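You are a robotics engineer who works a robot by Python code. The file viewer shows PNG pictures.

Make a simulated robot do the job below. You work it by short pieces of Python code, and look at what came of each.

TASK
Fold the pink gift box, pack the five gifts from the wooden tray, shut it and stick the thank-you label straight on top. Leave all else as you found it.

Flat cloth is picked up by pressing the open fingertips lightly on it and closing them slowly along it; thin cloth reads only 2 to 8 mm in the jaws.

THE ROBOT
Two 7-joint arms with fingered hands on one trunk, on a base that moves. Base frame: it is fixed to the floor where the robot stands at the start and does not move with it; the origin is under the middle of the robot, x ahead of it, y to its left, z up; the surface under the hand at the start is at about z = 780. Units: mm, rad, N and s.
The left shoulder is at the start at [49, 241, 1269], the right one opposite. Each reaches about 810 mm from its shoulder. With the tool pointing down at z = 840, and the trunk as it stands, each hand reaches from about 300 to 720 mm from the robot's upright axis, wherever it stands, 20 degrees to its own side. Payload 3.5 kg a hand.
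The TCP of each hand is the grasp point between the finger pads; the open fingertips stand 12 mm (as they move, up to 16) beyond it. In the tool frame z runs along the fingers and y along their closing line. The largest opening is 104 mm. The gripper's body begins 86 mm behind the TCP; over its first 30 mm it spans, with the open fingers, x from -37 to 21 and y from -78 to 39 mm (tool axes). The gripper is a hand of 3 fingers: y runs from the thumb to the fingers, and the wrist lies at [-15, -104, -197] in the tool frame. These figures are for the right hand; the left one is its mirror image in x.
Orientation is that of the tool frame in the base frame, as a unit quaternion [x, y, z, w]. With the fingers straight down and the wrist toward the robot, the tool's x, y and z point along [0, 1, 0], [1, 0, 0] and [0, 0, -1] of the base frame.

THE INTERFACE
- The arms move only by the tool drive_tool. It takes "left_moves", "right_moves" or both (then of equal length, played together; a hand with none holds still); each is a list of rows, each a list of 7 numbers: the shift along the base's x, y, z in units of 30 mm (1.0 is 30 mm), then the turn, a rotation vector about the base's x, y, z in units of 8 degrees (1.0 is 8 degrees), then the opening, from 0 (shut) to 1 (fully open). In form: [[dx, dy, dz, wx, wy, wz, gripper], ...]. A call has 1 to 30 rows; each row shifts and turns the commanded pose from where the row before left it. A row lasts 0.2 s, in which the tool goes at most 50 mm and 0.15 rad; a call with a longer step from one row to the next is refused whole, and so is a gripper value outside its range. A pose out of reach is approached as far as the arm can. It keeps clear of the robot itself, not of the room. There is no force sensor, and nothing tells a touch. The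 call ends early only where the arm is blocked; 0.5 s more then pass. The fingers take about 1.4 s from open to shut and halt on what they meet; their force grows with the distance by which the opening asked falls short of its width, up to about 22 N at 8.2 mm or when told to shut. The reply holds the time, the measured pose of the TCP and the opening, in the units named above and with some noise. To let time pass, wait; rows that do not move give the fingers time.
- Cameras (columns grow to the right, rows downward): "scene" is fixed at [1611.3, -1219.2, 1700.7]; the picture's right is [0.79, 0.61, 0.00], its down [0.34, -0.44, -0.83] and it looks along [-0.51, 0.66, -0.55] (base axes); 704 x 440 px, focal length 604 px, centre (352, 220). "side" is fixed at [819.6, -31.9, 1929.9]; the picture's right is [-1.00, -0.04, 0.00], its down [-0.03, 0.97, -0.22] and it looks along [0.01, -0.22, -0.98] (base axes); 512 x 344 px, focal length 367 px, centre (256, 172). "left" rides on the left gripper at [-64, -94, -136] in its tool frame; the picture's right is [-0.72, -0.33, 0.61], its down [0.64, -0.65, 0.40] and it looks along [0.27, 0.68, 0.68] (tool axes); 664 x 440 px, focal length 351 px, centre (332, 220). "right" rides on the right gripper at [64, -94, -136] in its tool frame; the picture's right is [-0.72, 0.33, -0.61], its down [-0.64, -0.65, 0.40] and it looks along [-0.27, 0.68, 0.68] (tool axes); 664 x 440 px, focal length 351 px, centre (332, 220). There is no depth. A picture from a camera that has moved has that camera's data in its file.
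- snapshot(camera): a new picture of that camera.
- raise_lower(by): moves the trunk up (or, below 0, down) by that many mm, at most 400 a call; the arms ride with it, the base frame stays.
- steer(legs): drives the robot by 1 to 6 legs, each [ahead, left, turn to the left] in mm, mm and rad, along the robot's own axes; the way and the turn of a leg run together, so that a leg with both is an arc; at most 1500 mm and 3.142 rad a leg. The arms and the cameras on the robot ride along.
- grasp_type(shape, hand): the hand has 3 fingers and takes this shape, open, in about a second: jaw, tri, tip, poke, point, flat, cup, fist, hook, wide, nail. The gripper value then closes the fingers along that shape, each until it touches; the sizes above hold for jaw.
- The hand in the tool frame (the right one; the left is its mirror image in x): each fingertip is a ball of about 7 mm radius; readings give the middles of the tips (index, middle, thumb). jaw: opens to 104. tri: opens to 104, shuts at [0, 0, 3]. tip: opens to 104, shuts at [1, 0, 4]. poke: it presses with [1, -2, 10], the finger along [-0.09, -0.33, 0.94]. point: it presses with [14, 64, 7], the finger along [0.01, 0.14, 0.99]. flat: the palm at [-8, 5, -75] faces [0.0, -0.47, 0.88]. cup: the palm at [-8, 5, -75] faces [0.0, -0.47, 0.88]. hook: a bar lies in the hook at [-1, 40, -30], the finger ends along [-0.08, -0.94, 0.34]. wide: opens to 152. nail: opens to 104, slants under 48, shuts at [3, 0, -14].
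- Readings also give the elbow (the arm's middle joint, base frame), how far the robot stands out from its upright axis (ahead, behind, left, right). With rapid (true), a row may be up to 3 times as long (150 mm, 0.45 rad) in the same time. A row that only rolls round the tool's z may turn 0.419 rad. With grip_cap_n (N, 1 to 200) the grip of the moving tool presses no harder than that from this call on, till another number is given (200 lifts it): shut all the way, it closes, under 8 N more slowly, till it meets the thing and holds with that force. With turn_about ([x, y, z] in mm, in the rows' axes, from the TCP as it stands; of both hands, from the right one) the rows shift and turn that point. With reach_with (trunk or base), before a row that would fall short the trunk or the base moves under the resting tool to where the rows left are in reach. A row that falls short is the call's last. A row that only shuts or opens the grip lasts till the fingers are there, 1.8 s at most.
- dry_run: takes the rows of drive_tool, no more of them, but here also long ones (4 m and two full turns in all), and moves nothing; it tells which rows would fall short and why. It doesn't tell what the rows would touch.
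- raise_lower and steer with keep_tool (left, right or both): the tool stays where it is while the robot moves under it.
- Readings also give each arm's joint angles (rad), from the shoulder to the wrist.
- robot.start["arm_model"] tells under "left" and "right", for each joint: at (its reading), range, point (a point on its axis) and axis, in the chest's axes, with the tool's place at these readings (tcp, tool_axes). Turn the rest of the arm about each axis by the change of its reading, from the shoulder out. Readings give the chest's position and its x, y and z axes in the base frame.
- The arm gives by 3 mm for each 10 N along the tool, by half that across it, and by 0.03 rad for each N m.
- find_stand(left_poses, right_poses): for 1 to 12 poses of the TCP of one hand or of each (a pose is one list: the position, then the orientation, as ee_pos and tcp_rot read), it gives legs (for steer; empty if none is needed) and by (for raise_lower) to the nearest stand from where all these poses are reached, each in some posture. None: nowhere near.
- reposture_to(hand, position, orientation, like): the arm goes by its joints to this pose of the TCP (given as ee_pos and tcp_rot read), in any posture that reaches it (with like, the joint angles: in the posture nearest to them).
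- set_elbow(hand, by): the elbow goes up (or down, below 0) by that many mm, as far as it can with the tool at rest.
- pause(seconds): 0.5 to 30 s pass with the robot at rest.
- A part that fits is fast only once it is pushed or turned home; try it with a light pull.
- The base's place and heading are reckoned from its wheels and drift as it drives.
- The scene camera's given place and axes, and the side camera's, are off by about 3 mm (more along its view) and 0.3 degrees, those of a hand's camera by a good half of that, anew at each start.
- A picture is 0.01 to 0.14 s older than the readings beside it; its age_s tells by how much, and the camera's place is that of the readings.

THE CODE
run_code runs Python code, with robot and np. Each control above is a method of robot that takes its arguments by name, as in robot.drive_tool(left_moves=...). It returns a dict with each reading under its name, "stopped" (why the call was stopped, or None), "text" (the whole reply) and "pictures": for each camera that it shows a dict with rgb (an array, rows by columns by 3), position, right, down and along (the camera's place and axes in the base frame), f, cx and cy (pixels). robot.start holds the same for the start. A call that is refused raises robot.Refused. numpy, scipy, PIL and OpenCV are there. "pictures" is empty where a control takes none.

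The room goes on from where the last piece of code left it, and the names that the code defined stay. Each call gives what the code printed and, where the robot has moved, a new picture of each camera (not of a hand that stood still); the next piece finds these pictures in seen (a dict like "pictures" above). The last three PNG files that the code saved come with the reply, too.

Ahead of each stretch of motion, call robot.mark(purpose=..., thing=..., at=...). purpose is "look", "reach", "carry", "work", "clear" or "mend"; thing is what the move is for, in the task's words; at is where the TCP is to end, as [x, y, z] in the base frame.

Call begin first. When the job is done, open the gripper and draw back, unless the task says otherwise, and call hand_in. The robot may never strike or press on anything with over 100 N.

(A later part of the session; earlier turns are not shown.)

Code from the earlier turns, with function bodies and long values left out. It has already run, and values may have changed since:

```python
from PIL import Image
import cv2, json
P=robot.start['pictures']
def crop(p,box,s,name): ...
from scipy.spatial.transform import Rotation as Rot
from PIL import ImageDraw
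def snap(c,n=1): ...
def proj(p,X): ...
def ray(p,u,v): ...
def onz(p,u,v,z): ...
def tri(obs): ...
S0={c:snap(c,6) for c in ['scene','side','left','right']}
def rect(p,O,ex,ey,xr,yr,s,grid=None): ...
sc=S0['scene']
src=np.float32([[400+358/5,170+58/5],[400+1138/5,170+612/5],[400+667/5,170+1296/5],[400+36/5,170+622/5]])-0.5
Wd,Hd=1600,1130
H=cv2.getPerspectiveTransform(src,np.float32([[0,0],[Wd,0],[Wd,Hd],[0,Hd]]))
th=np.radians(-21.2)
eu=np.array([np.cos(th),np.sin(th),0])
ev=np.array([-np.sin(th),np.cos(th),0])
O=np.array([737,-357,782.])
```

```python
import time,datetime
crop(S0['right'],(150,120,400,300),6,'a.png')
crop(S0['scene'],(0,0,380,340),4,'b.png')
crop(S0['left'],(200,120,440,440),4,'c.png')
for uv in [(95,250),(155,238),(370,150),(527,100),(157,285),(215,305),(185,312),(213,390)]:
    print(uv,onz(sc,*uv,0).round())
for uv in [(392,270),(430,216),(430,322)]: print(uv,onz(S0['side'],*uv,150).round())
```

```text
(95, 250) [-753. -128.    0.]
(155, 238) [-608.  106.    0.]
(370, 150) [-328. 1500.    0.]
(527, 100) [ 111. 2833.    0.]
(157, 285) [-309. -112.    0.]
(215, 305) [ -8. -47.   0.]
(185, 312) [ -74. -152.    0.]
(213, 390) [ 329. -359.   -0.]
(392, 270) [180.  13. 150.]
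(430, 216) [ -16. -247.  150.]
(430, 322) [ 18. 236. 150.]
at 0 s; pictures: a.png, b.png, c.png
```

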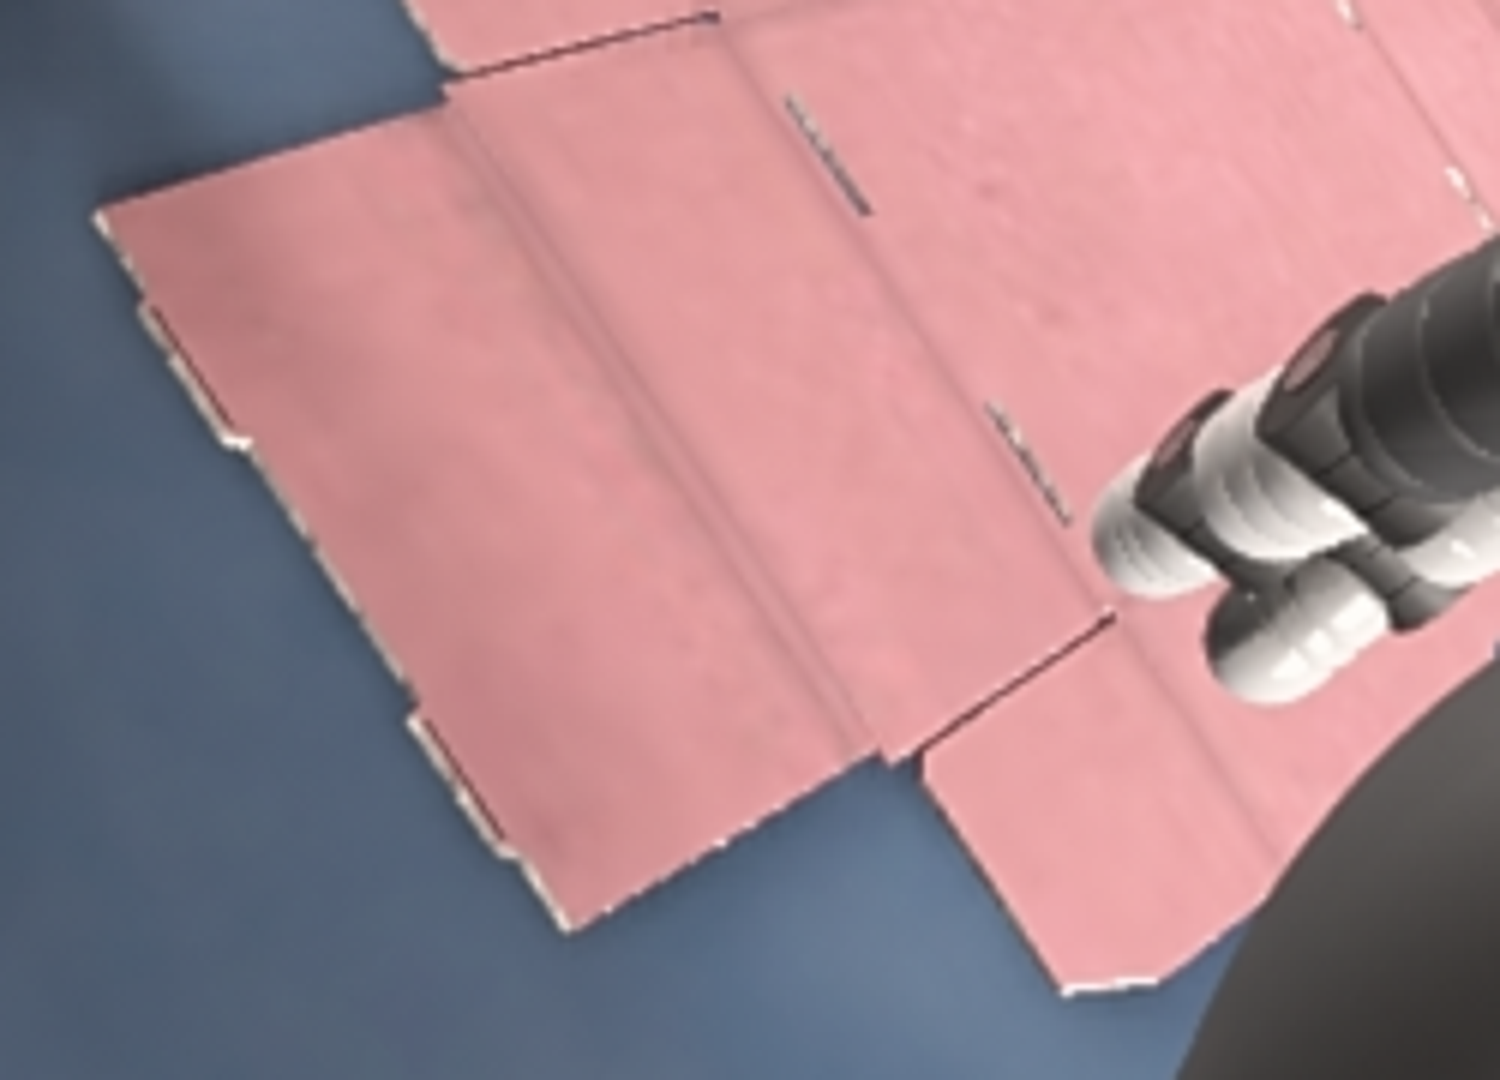

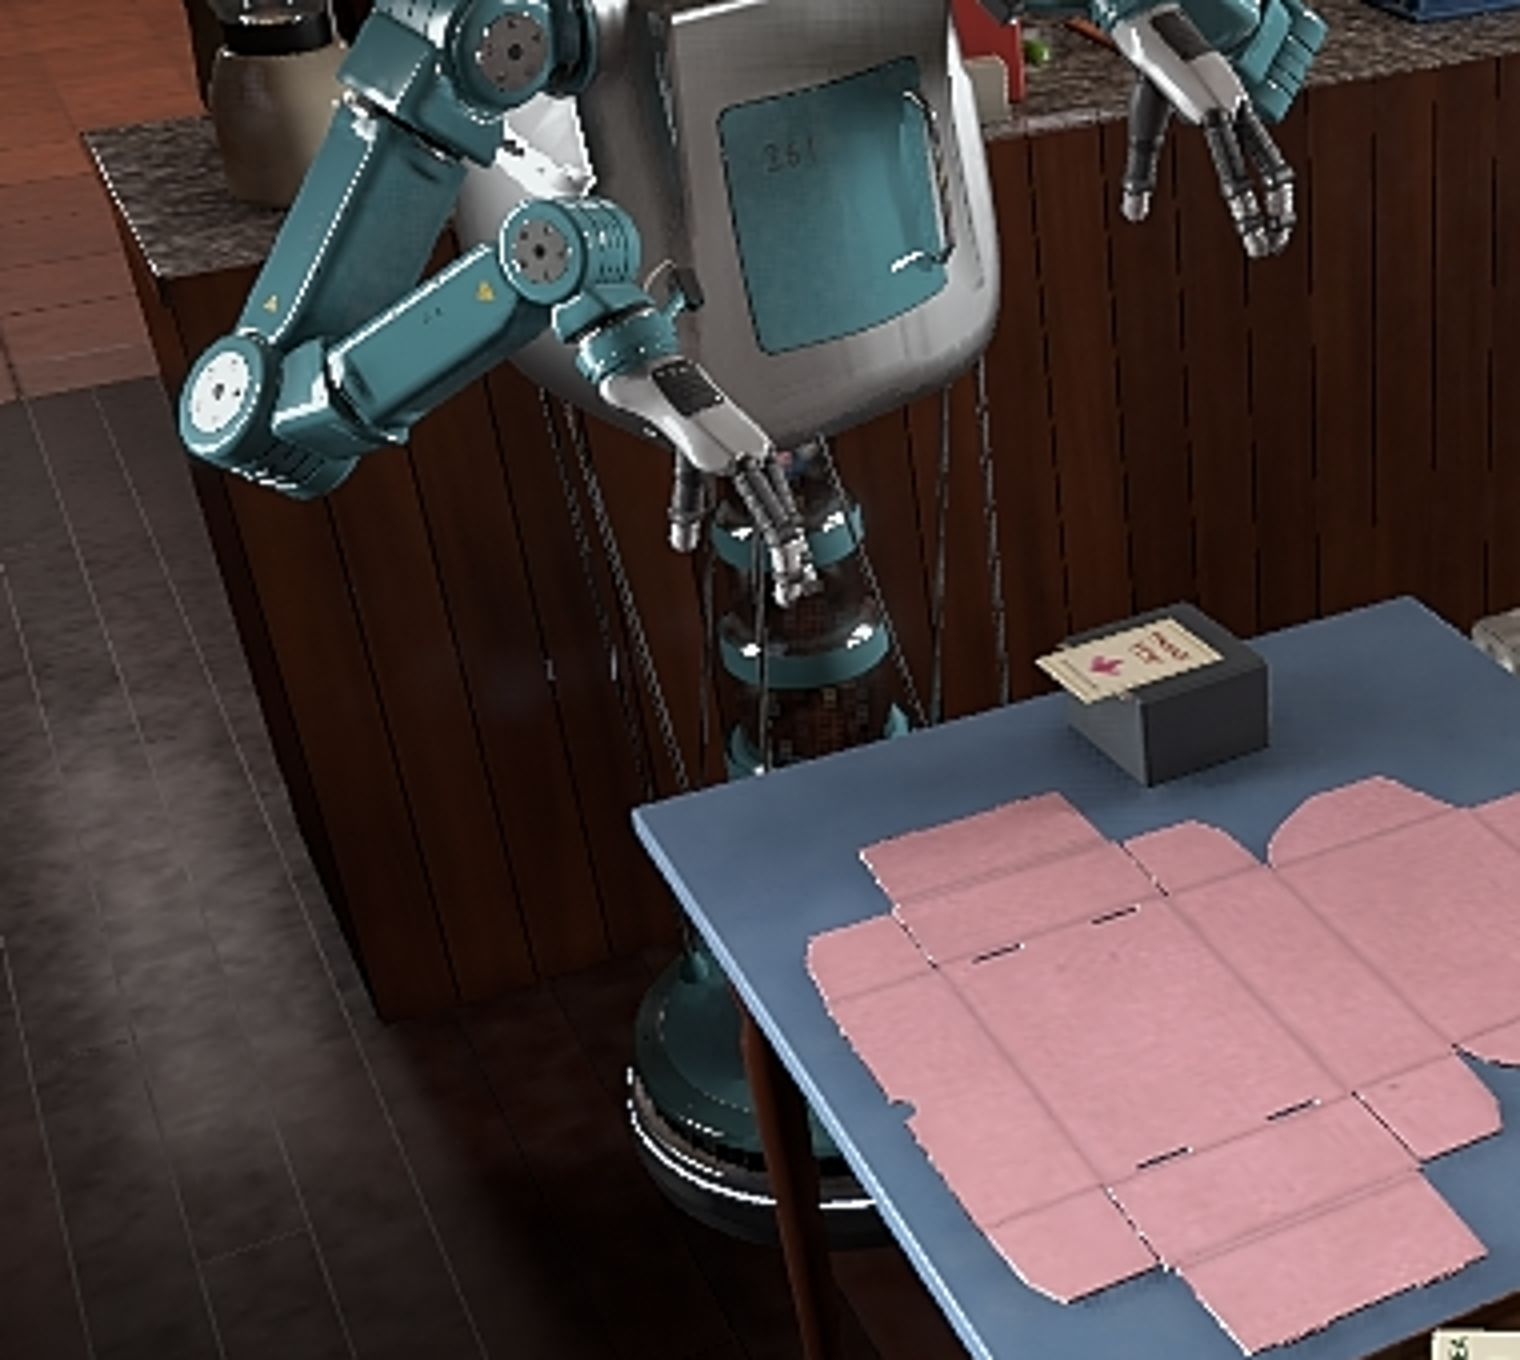

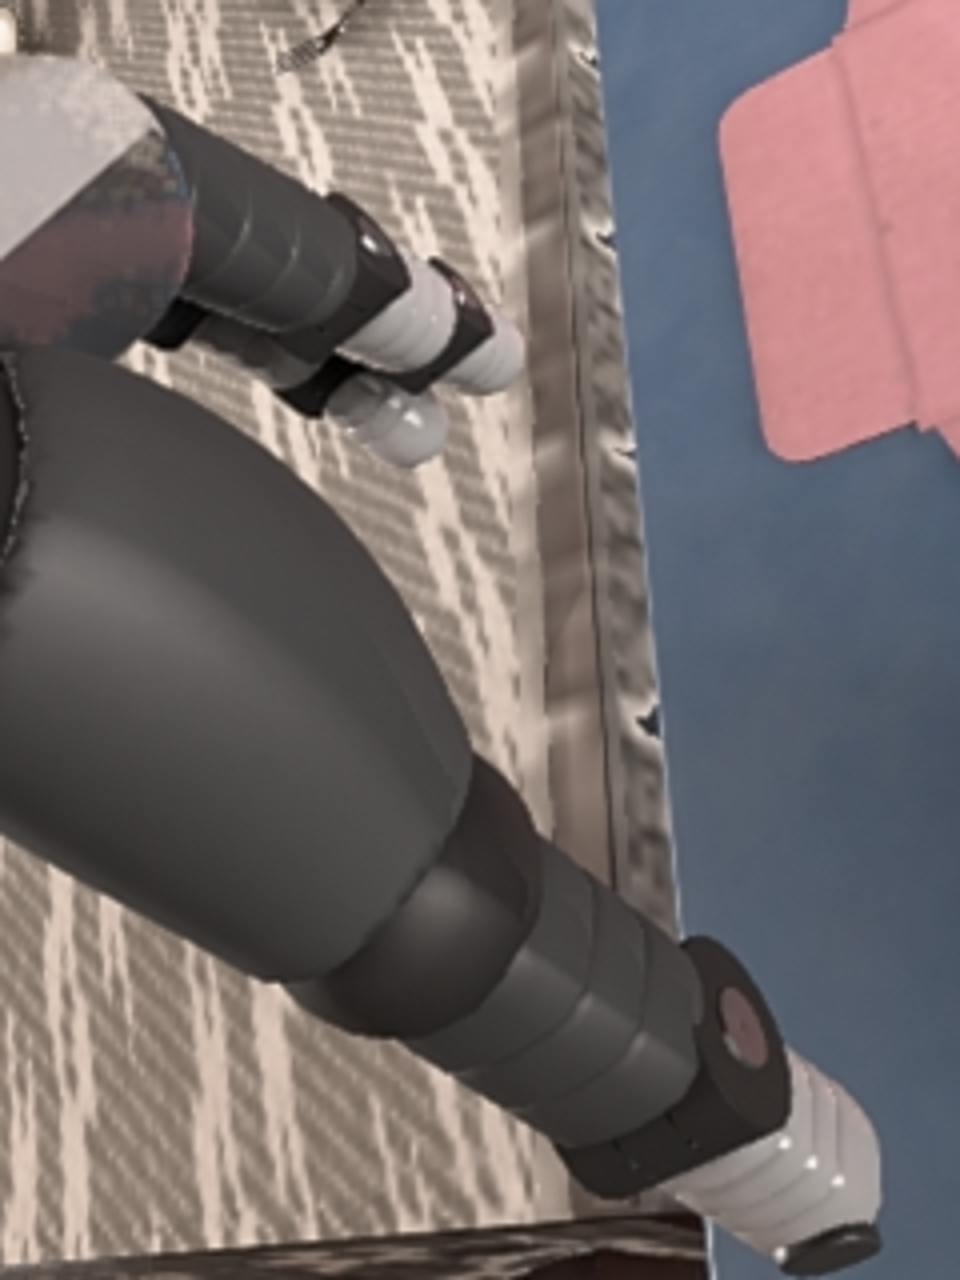

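```python
from scipy.optimize import least_squares
AM=robot.start['arm_model']
def fk_chest(h,q,allpts=False):
    m=AM[h]; R=np.eye(3); t=np.zeros(3); pts=[]; axs=[]
    for i in range(7):
        a=np.array(m['axis'][i]); a=a/np.linalg.norm(a); p=np.array(m['point'][i])
        pts.append(R@p+t); axs.append(R@a)
        Ri=Rot.from_rotvec(a*(q[i]-m['at'][i])).as_matrix()
        t=R@(p-Ri@p)+t; R=R@Ri
    P=R@np.array(m['tcp'])+t; Rt=R@np.array(m['tool_axes']).T
    return (P,Rt,np.array(pts),np.array(axs)) if allpts else (P,Rt)
def ik_chest(h,P,Rt,q0,it=60,margin=0.03):
    rng=np.array(AM[h]['range']); q=np.array(q0,float); mid=rng.mean(1); half=(rng[:,1]-rng[:,0])/2
    for k in range(it):
        p,R,pts,axs=fk_chest(h,q,True)
        e=np.r_[(P-p)/300,Rot.from_matrix(Rt@R.T).as_rotvec()]
        J=np.r_[np.cross(axs,p-pts).T/300,axs.T]
        w=np.ones(7)
        for _ in range(2):
            Jw=J*w; Ji=Jw.T@np.linalg.inv(Jw@Jw.T+1e-4*np.eye(6))
            z=-0.15*((q-mid)/half)**5
            dq=w*(Ji@e+(np.eye(7)-Ji@Jw)@z*(1 if k<it-10 else 0))
            bad=((q+dq<rng[:,0]+margin)|(q+dq>rng[:,1]-margin))&((q<=rng[:,0]+margin+1e-6)|(q>=rng[:,1]-margin-1e-6))
            if not bad.any():break
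            w[bad]=0
        n=np.abs(dq).max()
        if n>0.3:dq*=0.3/n
        q=np.clip(q+dq,rng[:,0]+margin,rng[:,1]-margin)
    p,R=fk_chest(h,q)
    return q,np.linalg.norm(P-p),np.linalg.norm(Rot.from_matrix(Rt@R.T).as_rotvec())
def Rx(d):return Rot.from_euler('x',d,degrees=True).as_matrix()
def Ry(d):return Rot.from_euler('y',d,degrees=True).as_matrix()
def Rz(d):return Rot.from_euler('z',d,degrees=True).as_matrix()
# box frame: u right, v away, w up. nominal tool: x=-u,y=+v,z=-w
R0=np.array([[-1,0,0],[0,1,0],[0,0,-1.]]).T
def ori(yaw=0,pitch=0,roll=0):
    "yaw about w (+ = fingers to the left), pitch + = tool z tips toward tool y, roll + = tool z tips to the hand's left"
    return Rz(yaw)@Rx(pitch)@Ry(roll)@R0
Cax=np.array(robot.start['chest axes']).T
def test(h,p,R,D,dz=0,u0=0):
    Mb=np.array([[0,1,0],[-1,0,0],[0,0,1.]])
    P=Mb@(np.array(p,float)-[u0,-D,0])+[0,0,780]; Rb=Mb@R
    Pc=Cax.T@(P-np.array([29.1,0,1271.2+dz])); Rc=Cax.T@Rb
    q,e,er=ik_chest(h,Pc,Rc,[0.5,0.6,-0.1,1.7,0.5,-1.2,0.5])
    return q,e,er,(Cax@fk_chest(h,q,True)[2][3]+[29.1,0,1271.2+dz-780])
np.set_printoptions(precision=2,suppress=True,linewidth=170)
poses={'front':([60,-160,10],ori(0,20)),'frontY':([0,-150,10],ori(30,20)),'hold':([40,0,10],ori(45,0)),'side':([290,0,10],ori(90,20)),'ear':([200,120,10],ori(90,20)),'dust':([186,260,10],ori(80,20)),'in':([110,0,20],ori(90,-15)),'lid':([50,130,250],ori(60,30)),'label':([0,-60,100],ori(0,80))}
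for D,dz in [(480,0),(480,-80),(520,-80)]:
    print(D,dz)
    for k,(p,R) in poses.items():
        q,e,er,el=test('right',p,R,D,dz); print('  ',k,q,round(e),round(er,2),el.round())
```

```text
480 0
   front [-0.25  0.21 -0.81  1.9  -0.98 -0.94  1.15] 0 0.0 [ -30. -282.  200.]
   frontY [-0.15  0.25 -0.77  1.88 -0.4  -0.61  0.49] 0 0.0 [   0. -294.  195.]
   hold [ 0.56  0.28 -0.86  1.42  0.56 -0.91 -0.05] 0 0.0 [ 203. -302.  236.]
   side [ 0.99  0.38 -0.45  0.06  1.57 -1.58 -2.26] 15 0.01 [ 289. -341.  335.]
   ear [ 1.09  0.19 -0.43  0.06  1.51 -1.32 -2.11] 56 0.13 [ 315. -287.  353.]
   dust [ 1.15  0.13 -0.42  0.06  1.54 -1.03 -1.97] 125 0.27 [ 325. -269.  368.]
   in [ 0.87  0.33 -1.05  1.15  1.14 -1.21 -0.98] 0 0.0 [ 268. -313.  293.]
   lid [ 0.91  0.35 -0.62  1.31  1.4  -0.89 -0.74] 0 0.0 [ 277. -329.  311.]
   label [ 0.01 -0.14 -0.7   1.02  0.55  1.24 -0.71] 0 0.0 [  49. -180.  193.]
480 -80
   front [-0.23  0.23 -0.87  2.19 -0.86 -1.16  0.93] 0 0.0 [ -24. -287.  119.]
   frontY [-0.08  0.31 -0.84  2.17 -0.32 -0.91  0.47] 0 0.0 [  21. -312.  116.]
   hold [ 0.66  0.35 -0.87  1.65  0.61 -1.12  0.08] 0 0.0 [ 223. -324.  175.]
   side [ 0.77  0.63 -0.52  0.82  1.8  -1.56 -1.78] 0 0.0 [ 229. -406.  231.]
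   ear [ 1.21  0.21 -0.44  0.06  1.49 -1.44 -2.01] 32 0.08 [ 329. -292.  305.]
   dust [ 1.08  0.23 -0.5   0.49  1.52 -1.35 -1.61] 159 0.05 [ 312. -295.  269.]
   in [ 1.01  0.43 -1.12  1.38  1.25 -1.31 -0.8 ] 0 0.0 [ 284. -344.  249.]
   lid [ 1.03  0.37 -0.61  1.4   1.36 -0.99 -0.55] 0 0.0 [ 296. -336.  262.]
   label [-0.12 -0.08 -0.7   1.48  0.6   0.97 -0.91] 0 0.0 [  11. -197.  112.]
520 -80
   front [-0.11  0.2  -0.82  2.13 -0.75 -1.17  0.89] 0 0.0 [  10. -281.  112.]
   frontY [ 0.04  0.29 -0.82  2.08 -0.22 -0.91  0.45] 0 0.0 [  57. -307.  114.]
   hold [ 0.75  0.3  -0.88  1.47  0.69 -1.07 -0.  ] 0 0.0 [ 247. -309.  190.]
   side [ 1.01  0.46 -0.45  0.37  1.59 -1.65 -1.97] 7 0.01 [ 286. -362.  265.]
   ear [ 1.18  0.22 -0.54  0.19  1.56 -1.51 -1.91] 82 0.04 [ 325. -293.  297.]
   dust [ 1.13  0.18 -0.47  0.39  1.46 -1.37 -1.6 ] 199 0.07 [ 321. -281.  283.]
   in [ 1.07  0.33 -1.09  1.12  1.27 -1.32 -0.95] 0 0.0 [ 302. -313.  259.]
   lid [ 1.14  0.28 -0.6   1.12  1.42 -1.   -0.72] 0 0.0 [ 316. -309.  285.]
   label [-0.   -0.1  -0.69  1.39  0.66  0.95 -0.9 ] 0 0.0 [  46. -193.  110.]
at 0 s; pictures: none, as the robot has not moved
```

```python
def ony(p,u,v,y):
    d=ray(p,u,v); return p['position']+d*(y-p['position'][1])/d[1]
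for uv in [(209,50),(205,20),(214,80),(217,100),(205,108),(196,112),(215,135),(222,165)]:
    print(uv,ony(sc,*uv,0).round())
for uv,y in [((234,180),100),((251,175),100),((236,100),100),((190,190),-100),((191,135),-100)]:
    print('rod',uv,ony(sc,*uv,y).round())
# hand silhouettes in tool y-z plane
def toolframe(r,h): return np.array(r[h+'_ee_pos']),Rot.from_quat(r[h+'_tcp_rot']).as_matrix()
Pp,Rr=toolframe(robot.start,'right')
rect(sc,Pp,Rr[:,1],-Rr[:,2],(-180,100),(-30,260),4,20).save('a.png')
Pp,Rr=toolframe(robot.start,'right')
rect(S0['right'],Pp+Rr[:,0]*3,Rr[:,1],-Rr[:,2],(-100,100),(-30,130),6,20).save('b.png')
crop(S0['side'],(370,100,512,344),6,'c.png')
```

```text
(209, 50) [ 114.    0. 1094.]
(205, 20) [ 113.    0. 1187.]
(214, 80) [119.   0. 997.]
(217, 100) [120.   0. 929.]
(205, 108) [ 53.   0. 883.]
(196, 112) [  1.   0. 855.]
(215, 135) [ 86.   0. 793.]
(222, 165) [101.   0. 681.]
rod (234, 180) [ 36. 100. 552.]
rod (251, 175) [135. 100. 607.]
rod (236, 100) [ 99. 100. 891.]
rod (190, 190) [  31. -100.  600.]
rod (191, 135) [  88. -100.  831.]
at 0 s; pictures: a.png, b.png, c.png
```

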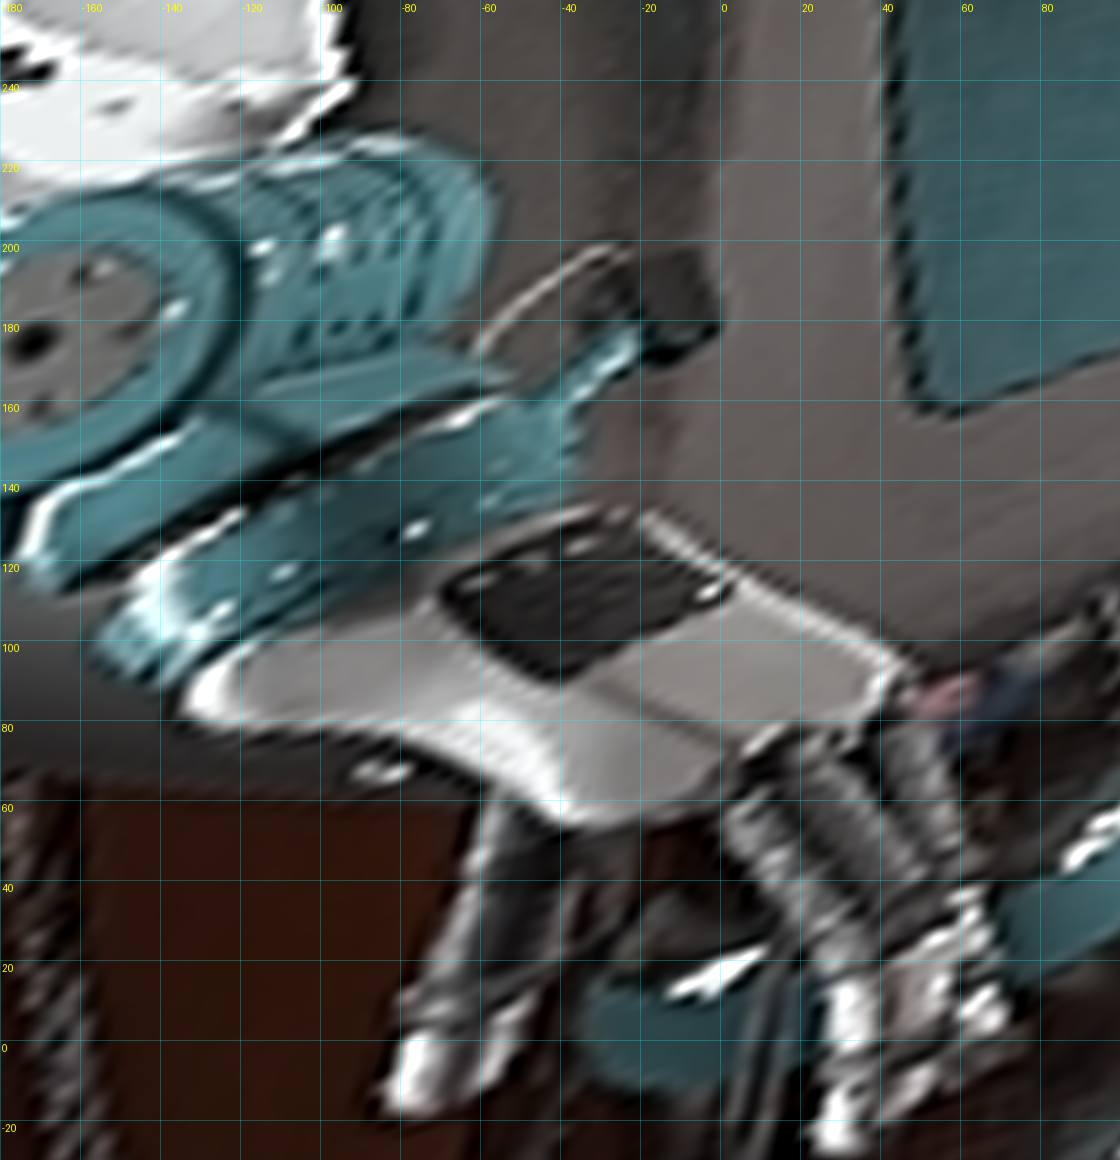

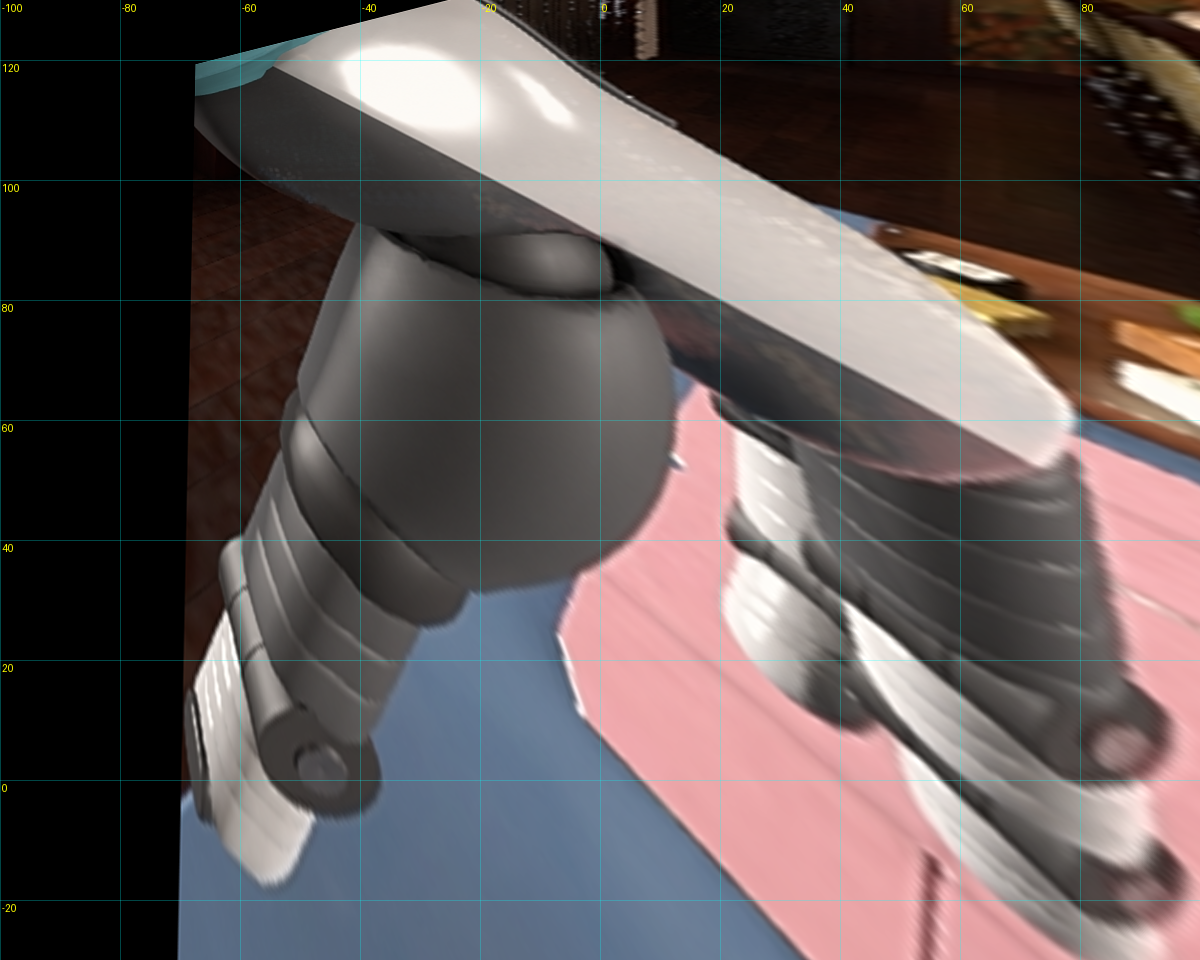

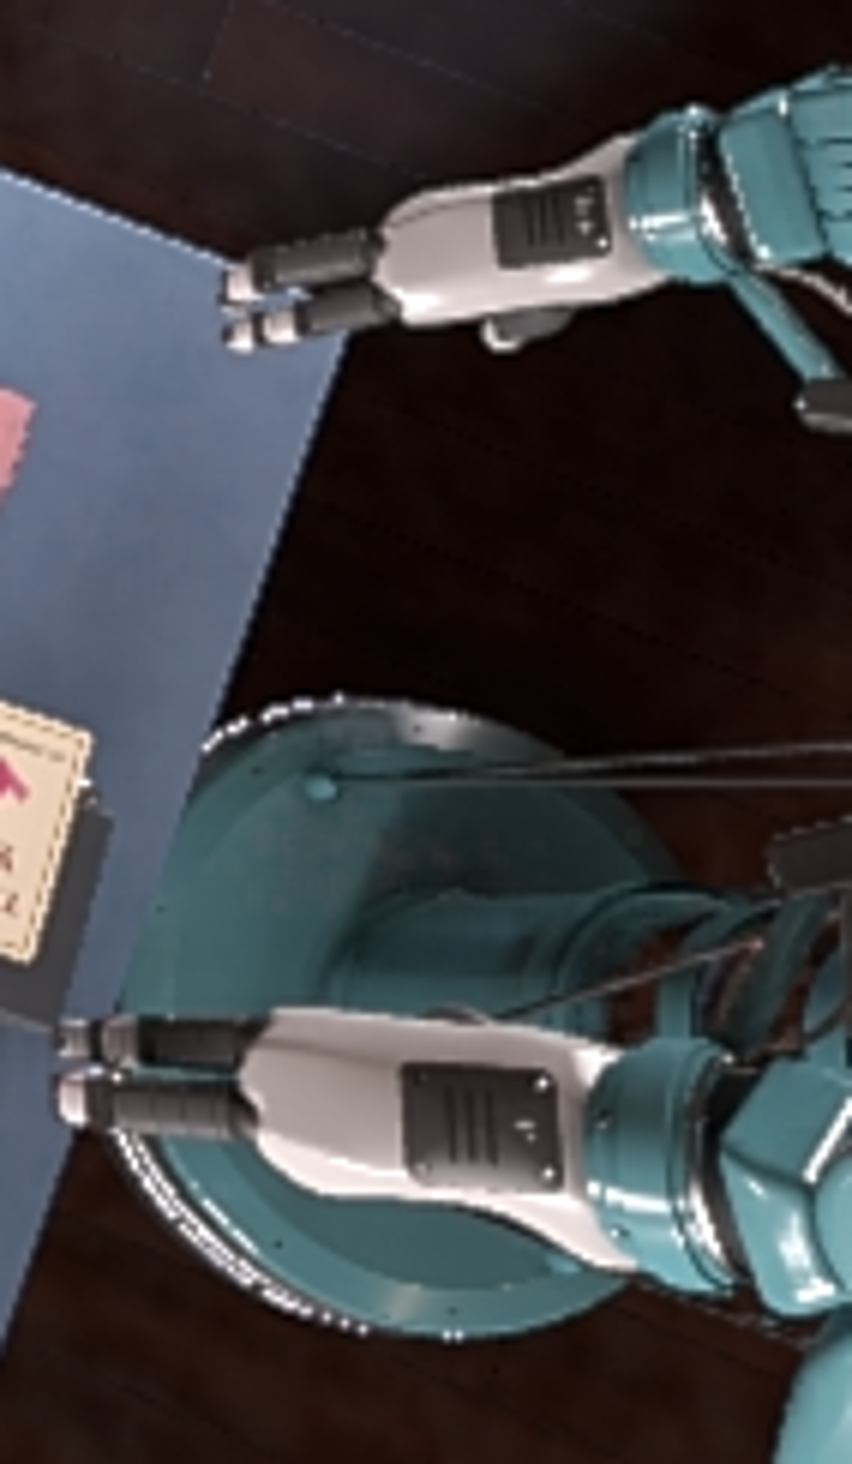

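```python
O=np.array([737,-357,780.])+3.5*eu+2*ev
def legs_to(cur,ways):
    out=[];x,y,h=cur
    for X,Y,Hh in ways:
        d=np.array([X-x,Y-y]); c,s=np.cos(h),np.sin(h); l=np.array([c*d[0]+s*d[1],-s*d[0]+c*d[1]]); a=Hh-h
        V=np.eye(2) if abs(a)<1e-6 else np.array([[np.sin(a),-(1-np.cos(a))],[1-np.cos(a),np.sin(a)]])/a
        v=np.linalg.solve(V,l); out.append([float(v[0]),float(v[1]),float(a)]); x,y,h=X,Y,Hh
    return out
def B(u,v,w=0): return O+u*eu+v*ev+np.array([0,0,w])
w1=B(-600,-500); w2=B(0,-475)
L=legs_to(robot.start['robot x, y, heading'],[(w1[0],w1[1],np.radians(45)),(w2[0],w2[1],th+np.pi/2)])
print(L)
robot.mark(purpose='reach',thing='pink gift box',at=B(312,-120,198).tolist())
r=robot.steer(legs=L); print(r['text'])
```

```text
[[-237.49406727446626, -574.356401376896, 0.7823981633974483], [149.25599661473373, -586.1553580114402, 0.41538836197465034]]
clock: 6.5
left_ee_pos: [744.6, -314.7, 1156.0]
left_tcp_rot: [0.182, 0.983, 0.0, 0.0]
left_width: 103.5
left_shape: jaw
left_fingertips: [[-6.0, 57.8, 3.8], [10.6, 59.2, 3.9], [0.7, -58.7, 2.2]]
left_joint angles: [1.374, 0.099, -0.958, 1.726, 0.627, -1.984, 1.107]
left_elbow: [464.7, -374.3, 1199.9]
right_ee_pos: [986.2, -564.9, 978.7]
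right_tcp_rot: [0.183, 0.983, 0.0, 0.0]
right_width: 103.7
right_shape: jaw
right_fingertips: [[6.0, 57.8, 2.9], [-10.9, 59.3, 3.5], [0.6, -59.4, 1.9]]
right_joint angles: [-0.117, 0.712, 0.145, 2.501, 0.567, -1.569, 0.476]
right_elbow: [989.8, -913.3, 1042.1]
trunk travel left (down, up): [-364.0, 390.0]
robot x, y, heading: [572.7, -784.7, 1.206]
stands out: [577.0, 240.0, 311.0, 516.0]
chest position: [578.3, -756.4, 1270.2]
chest axes: [[0.3579, 0.9302, -0.0815], [-0.9333, 0.359, -0.0006], [0.0287, 0.0763, 0.9967]]
at 7 s; pictures: scene, right, left, side
```

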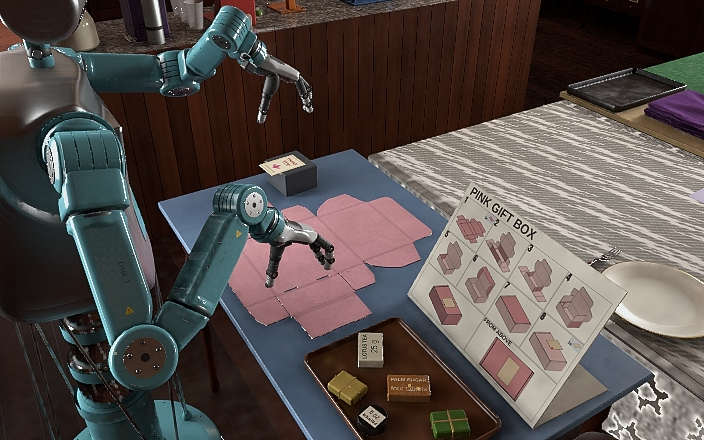

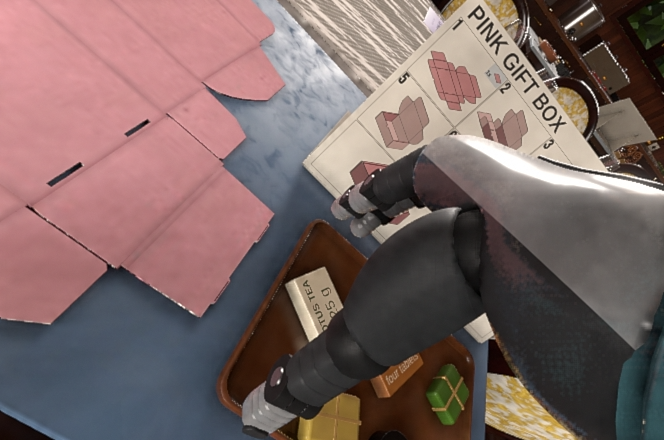

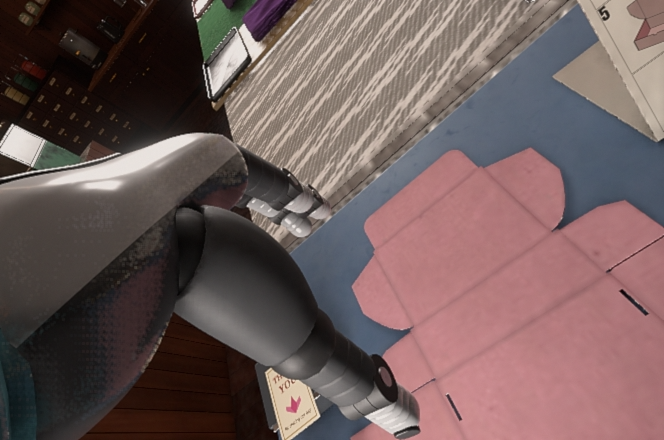

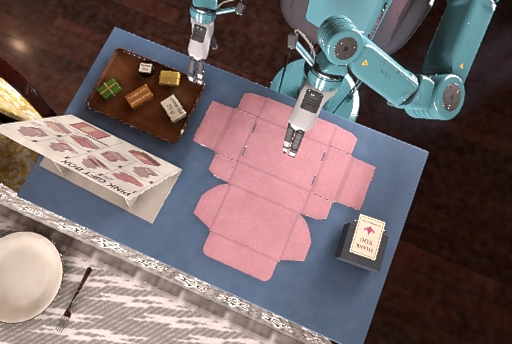

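```python
last=r
S1={c:snap(c,6) for c in ['scene','side','left','right']}
rect(S1['right'],O+[0,0,2],eu,ev,(-20,330),(-200,320),3,50).save('a.png')
rect(S1['left'],O+[0,0,2],eu,ev,(-230,300),(-50,420),3,50).save('b.png')
crop(S1['right'],(0,60,320,340),4,'c.png')
```

```text
at 7 s; pictures: a.png, b.png, c.png
```

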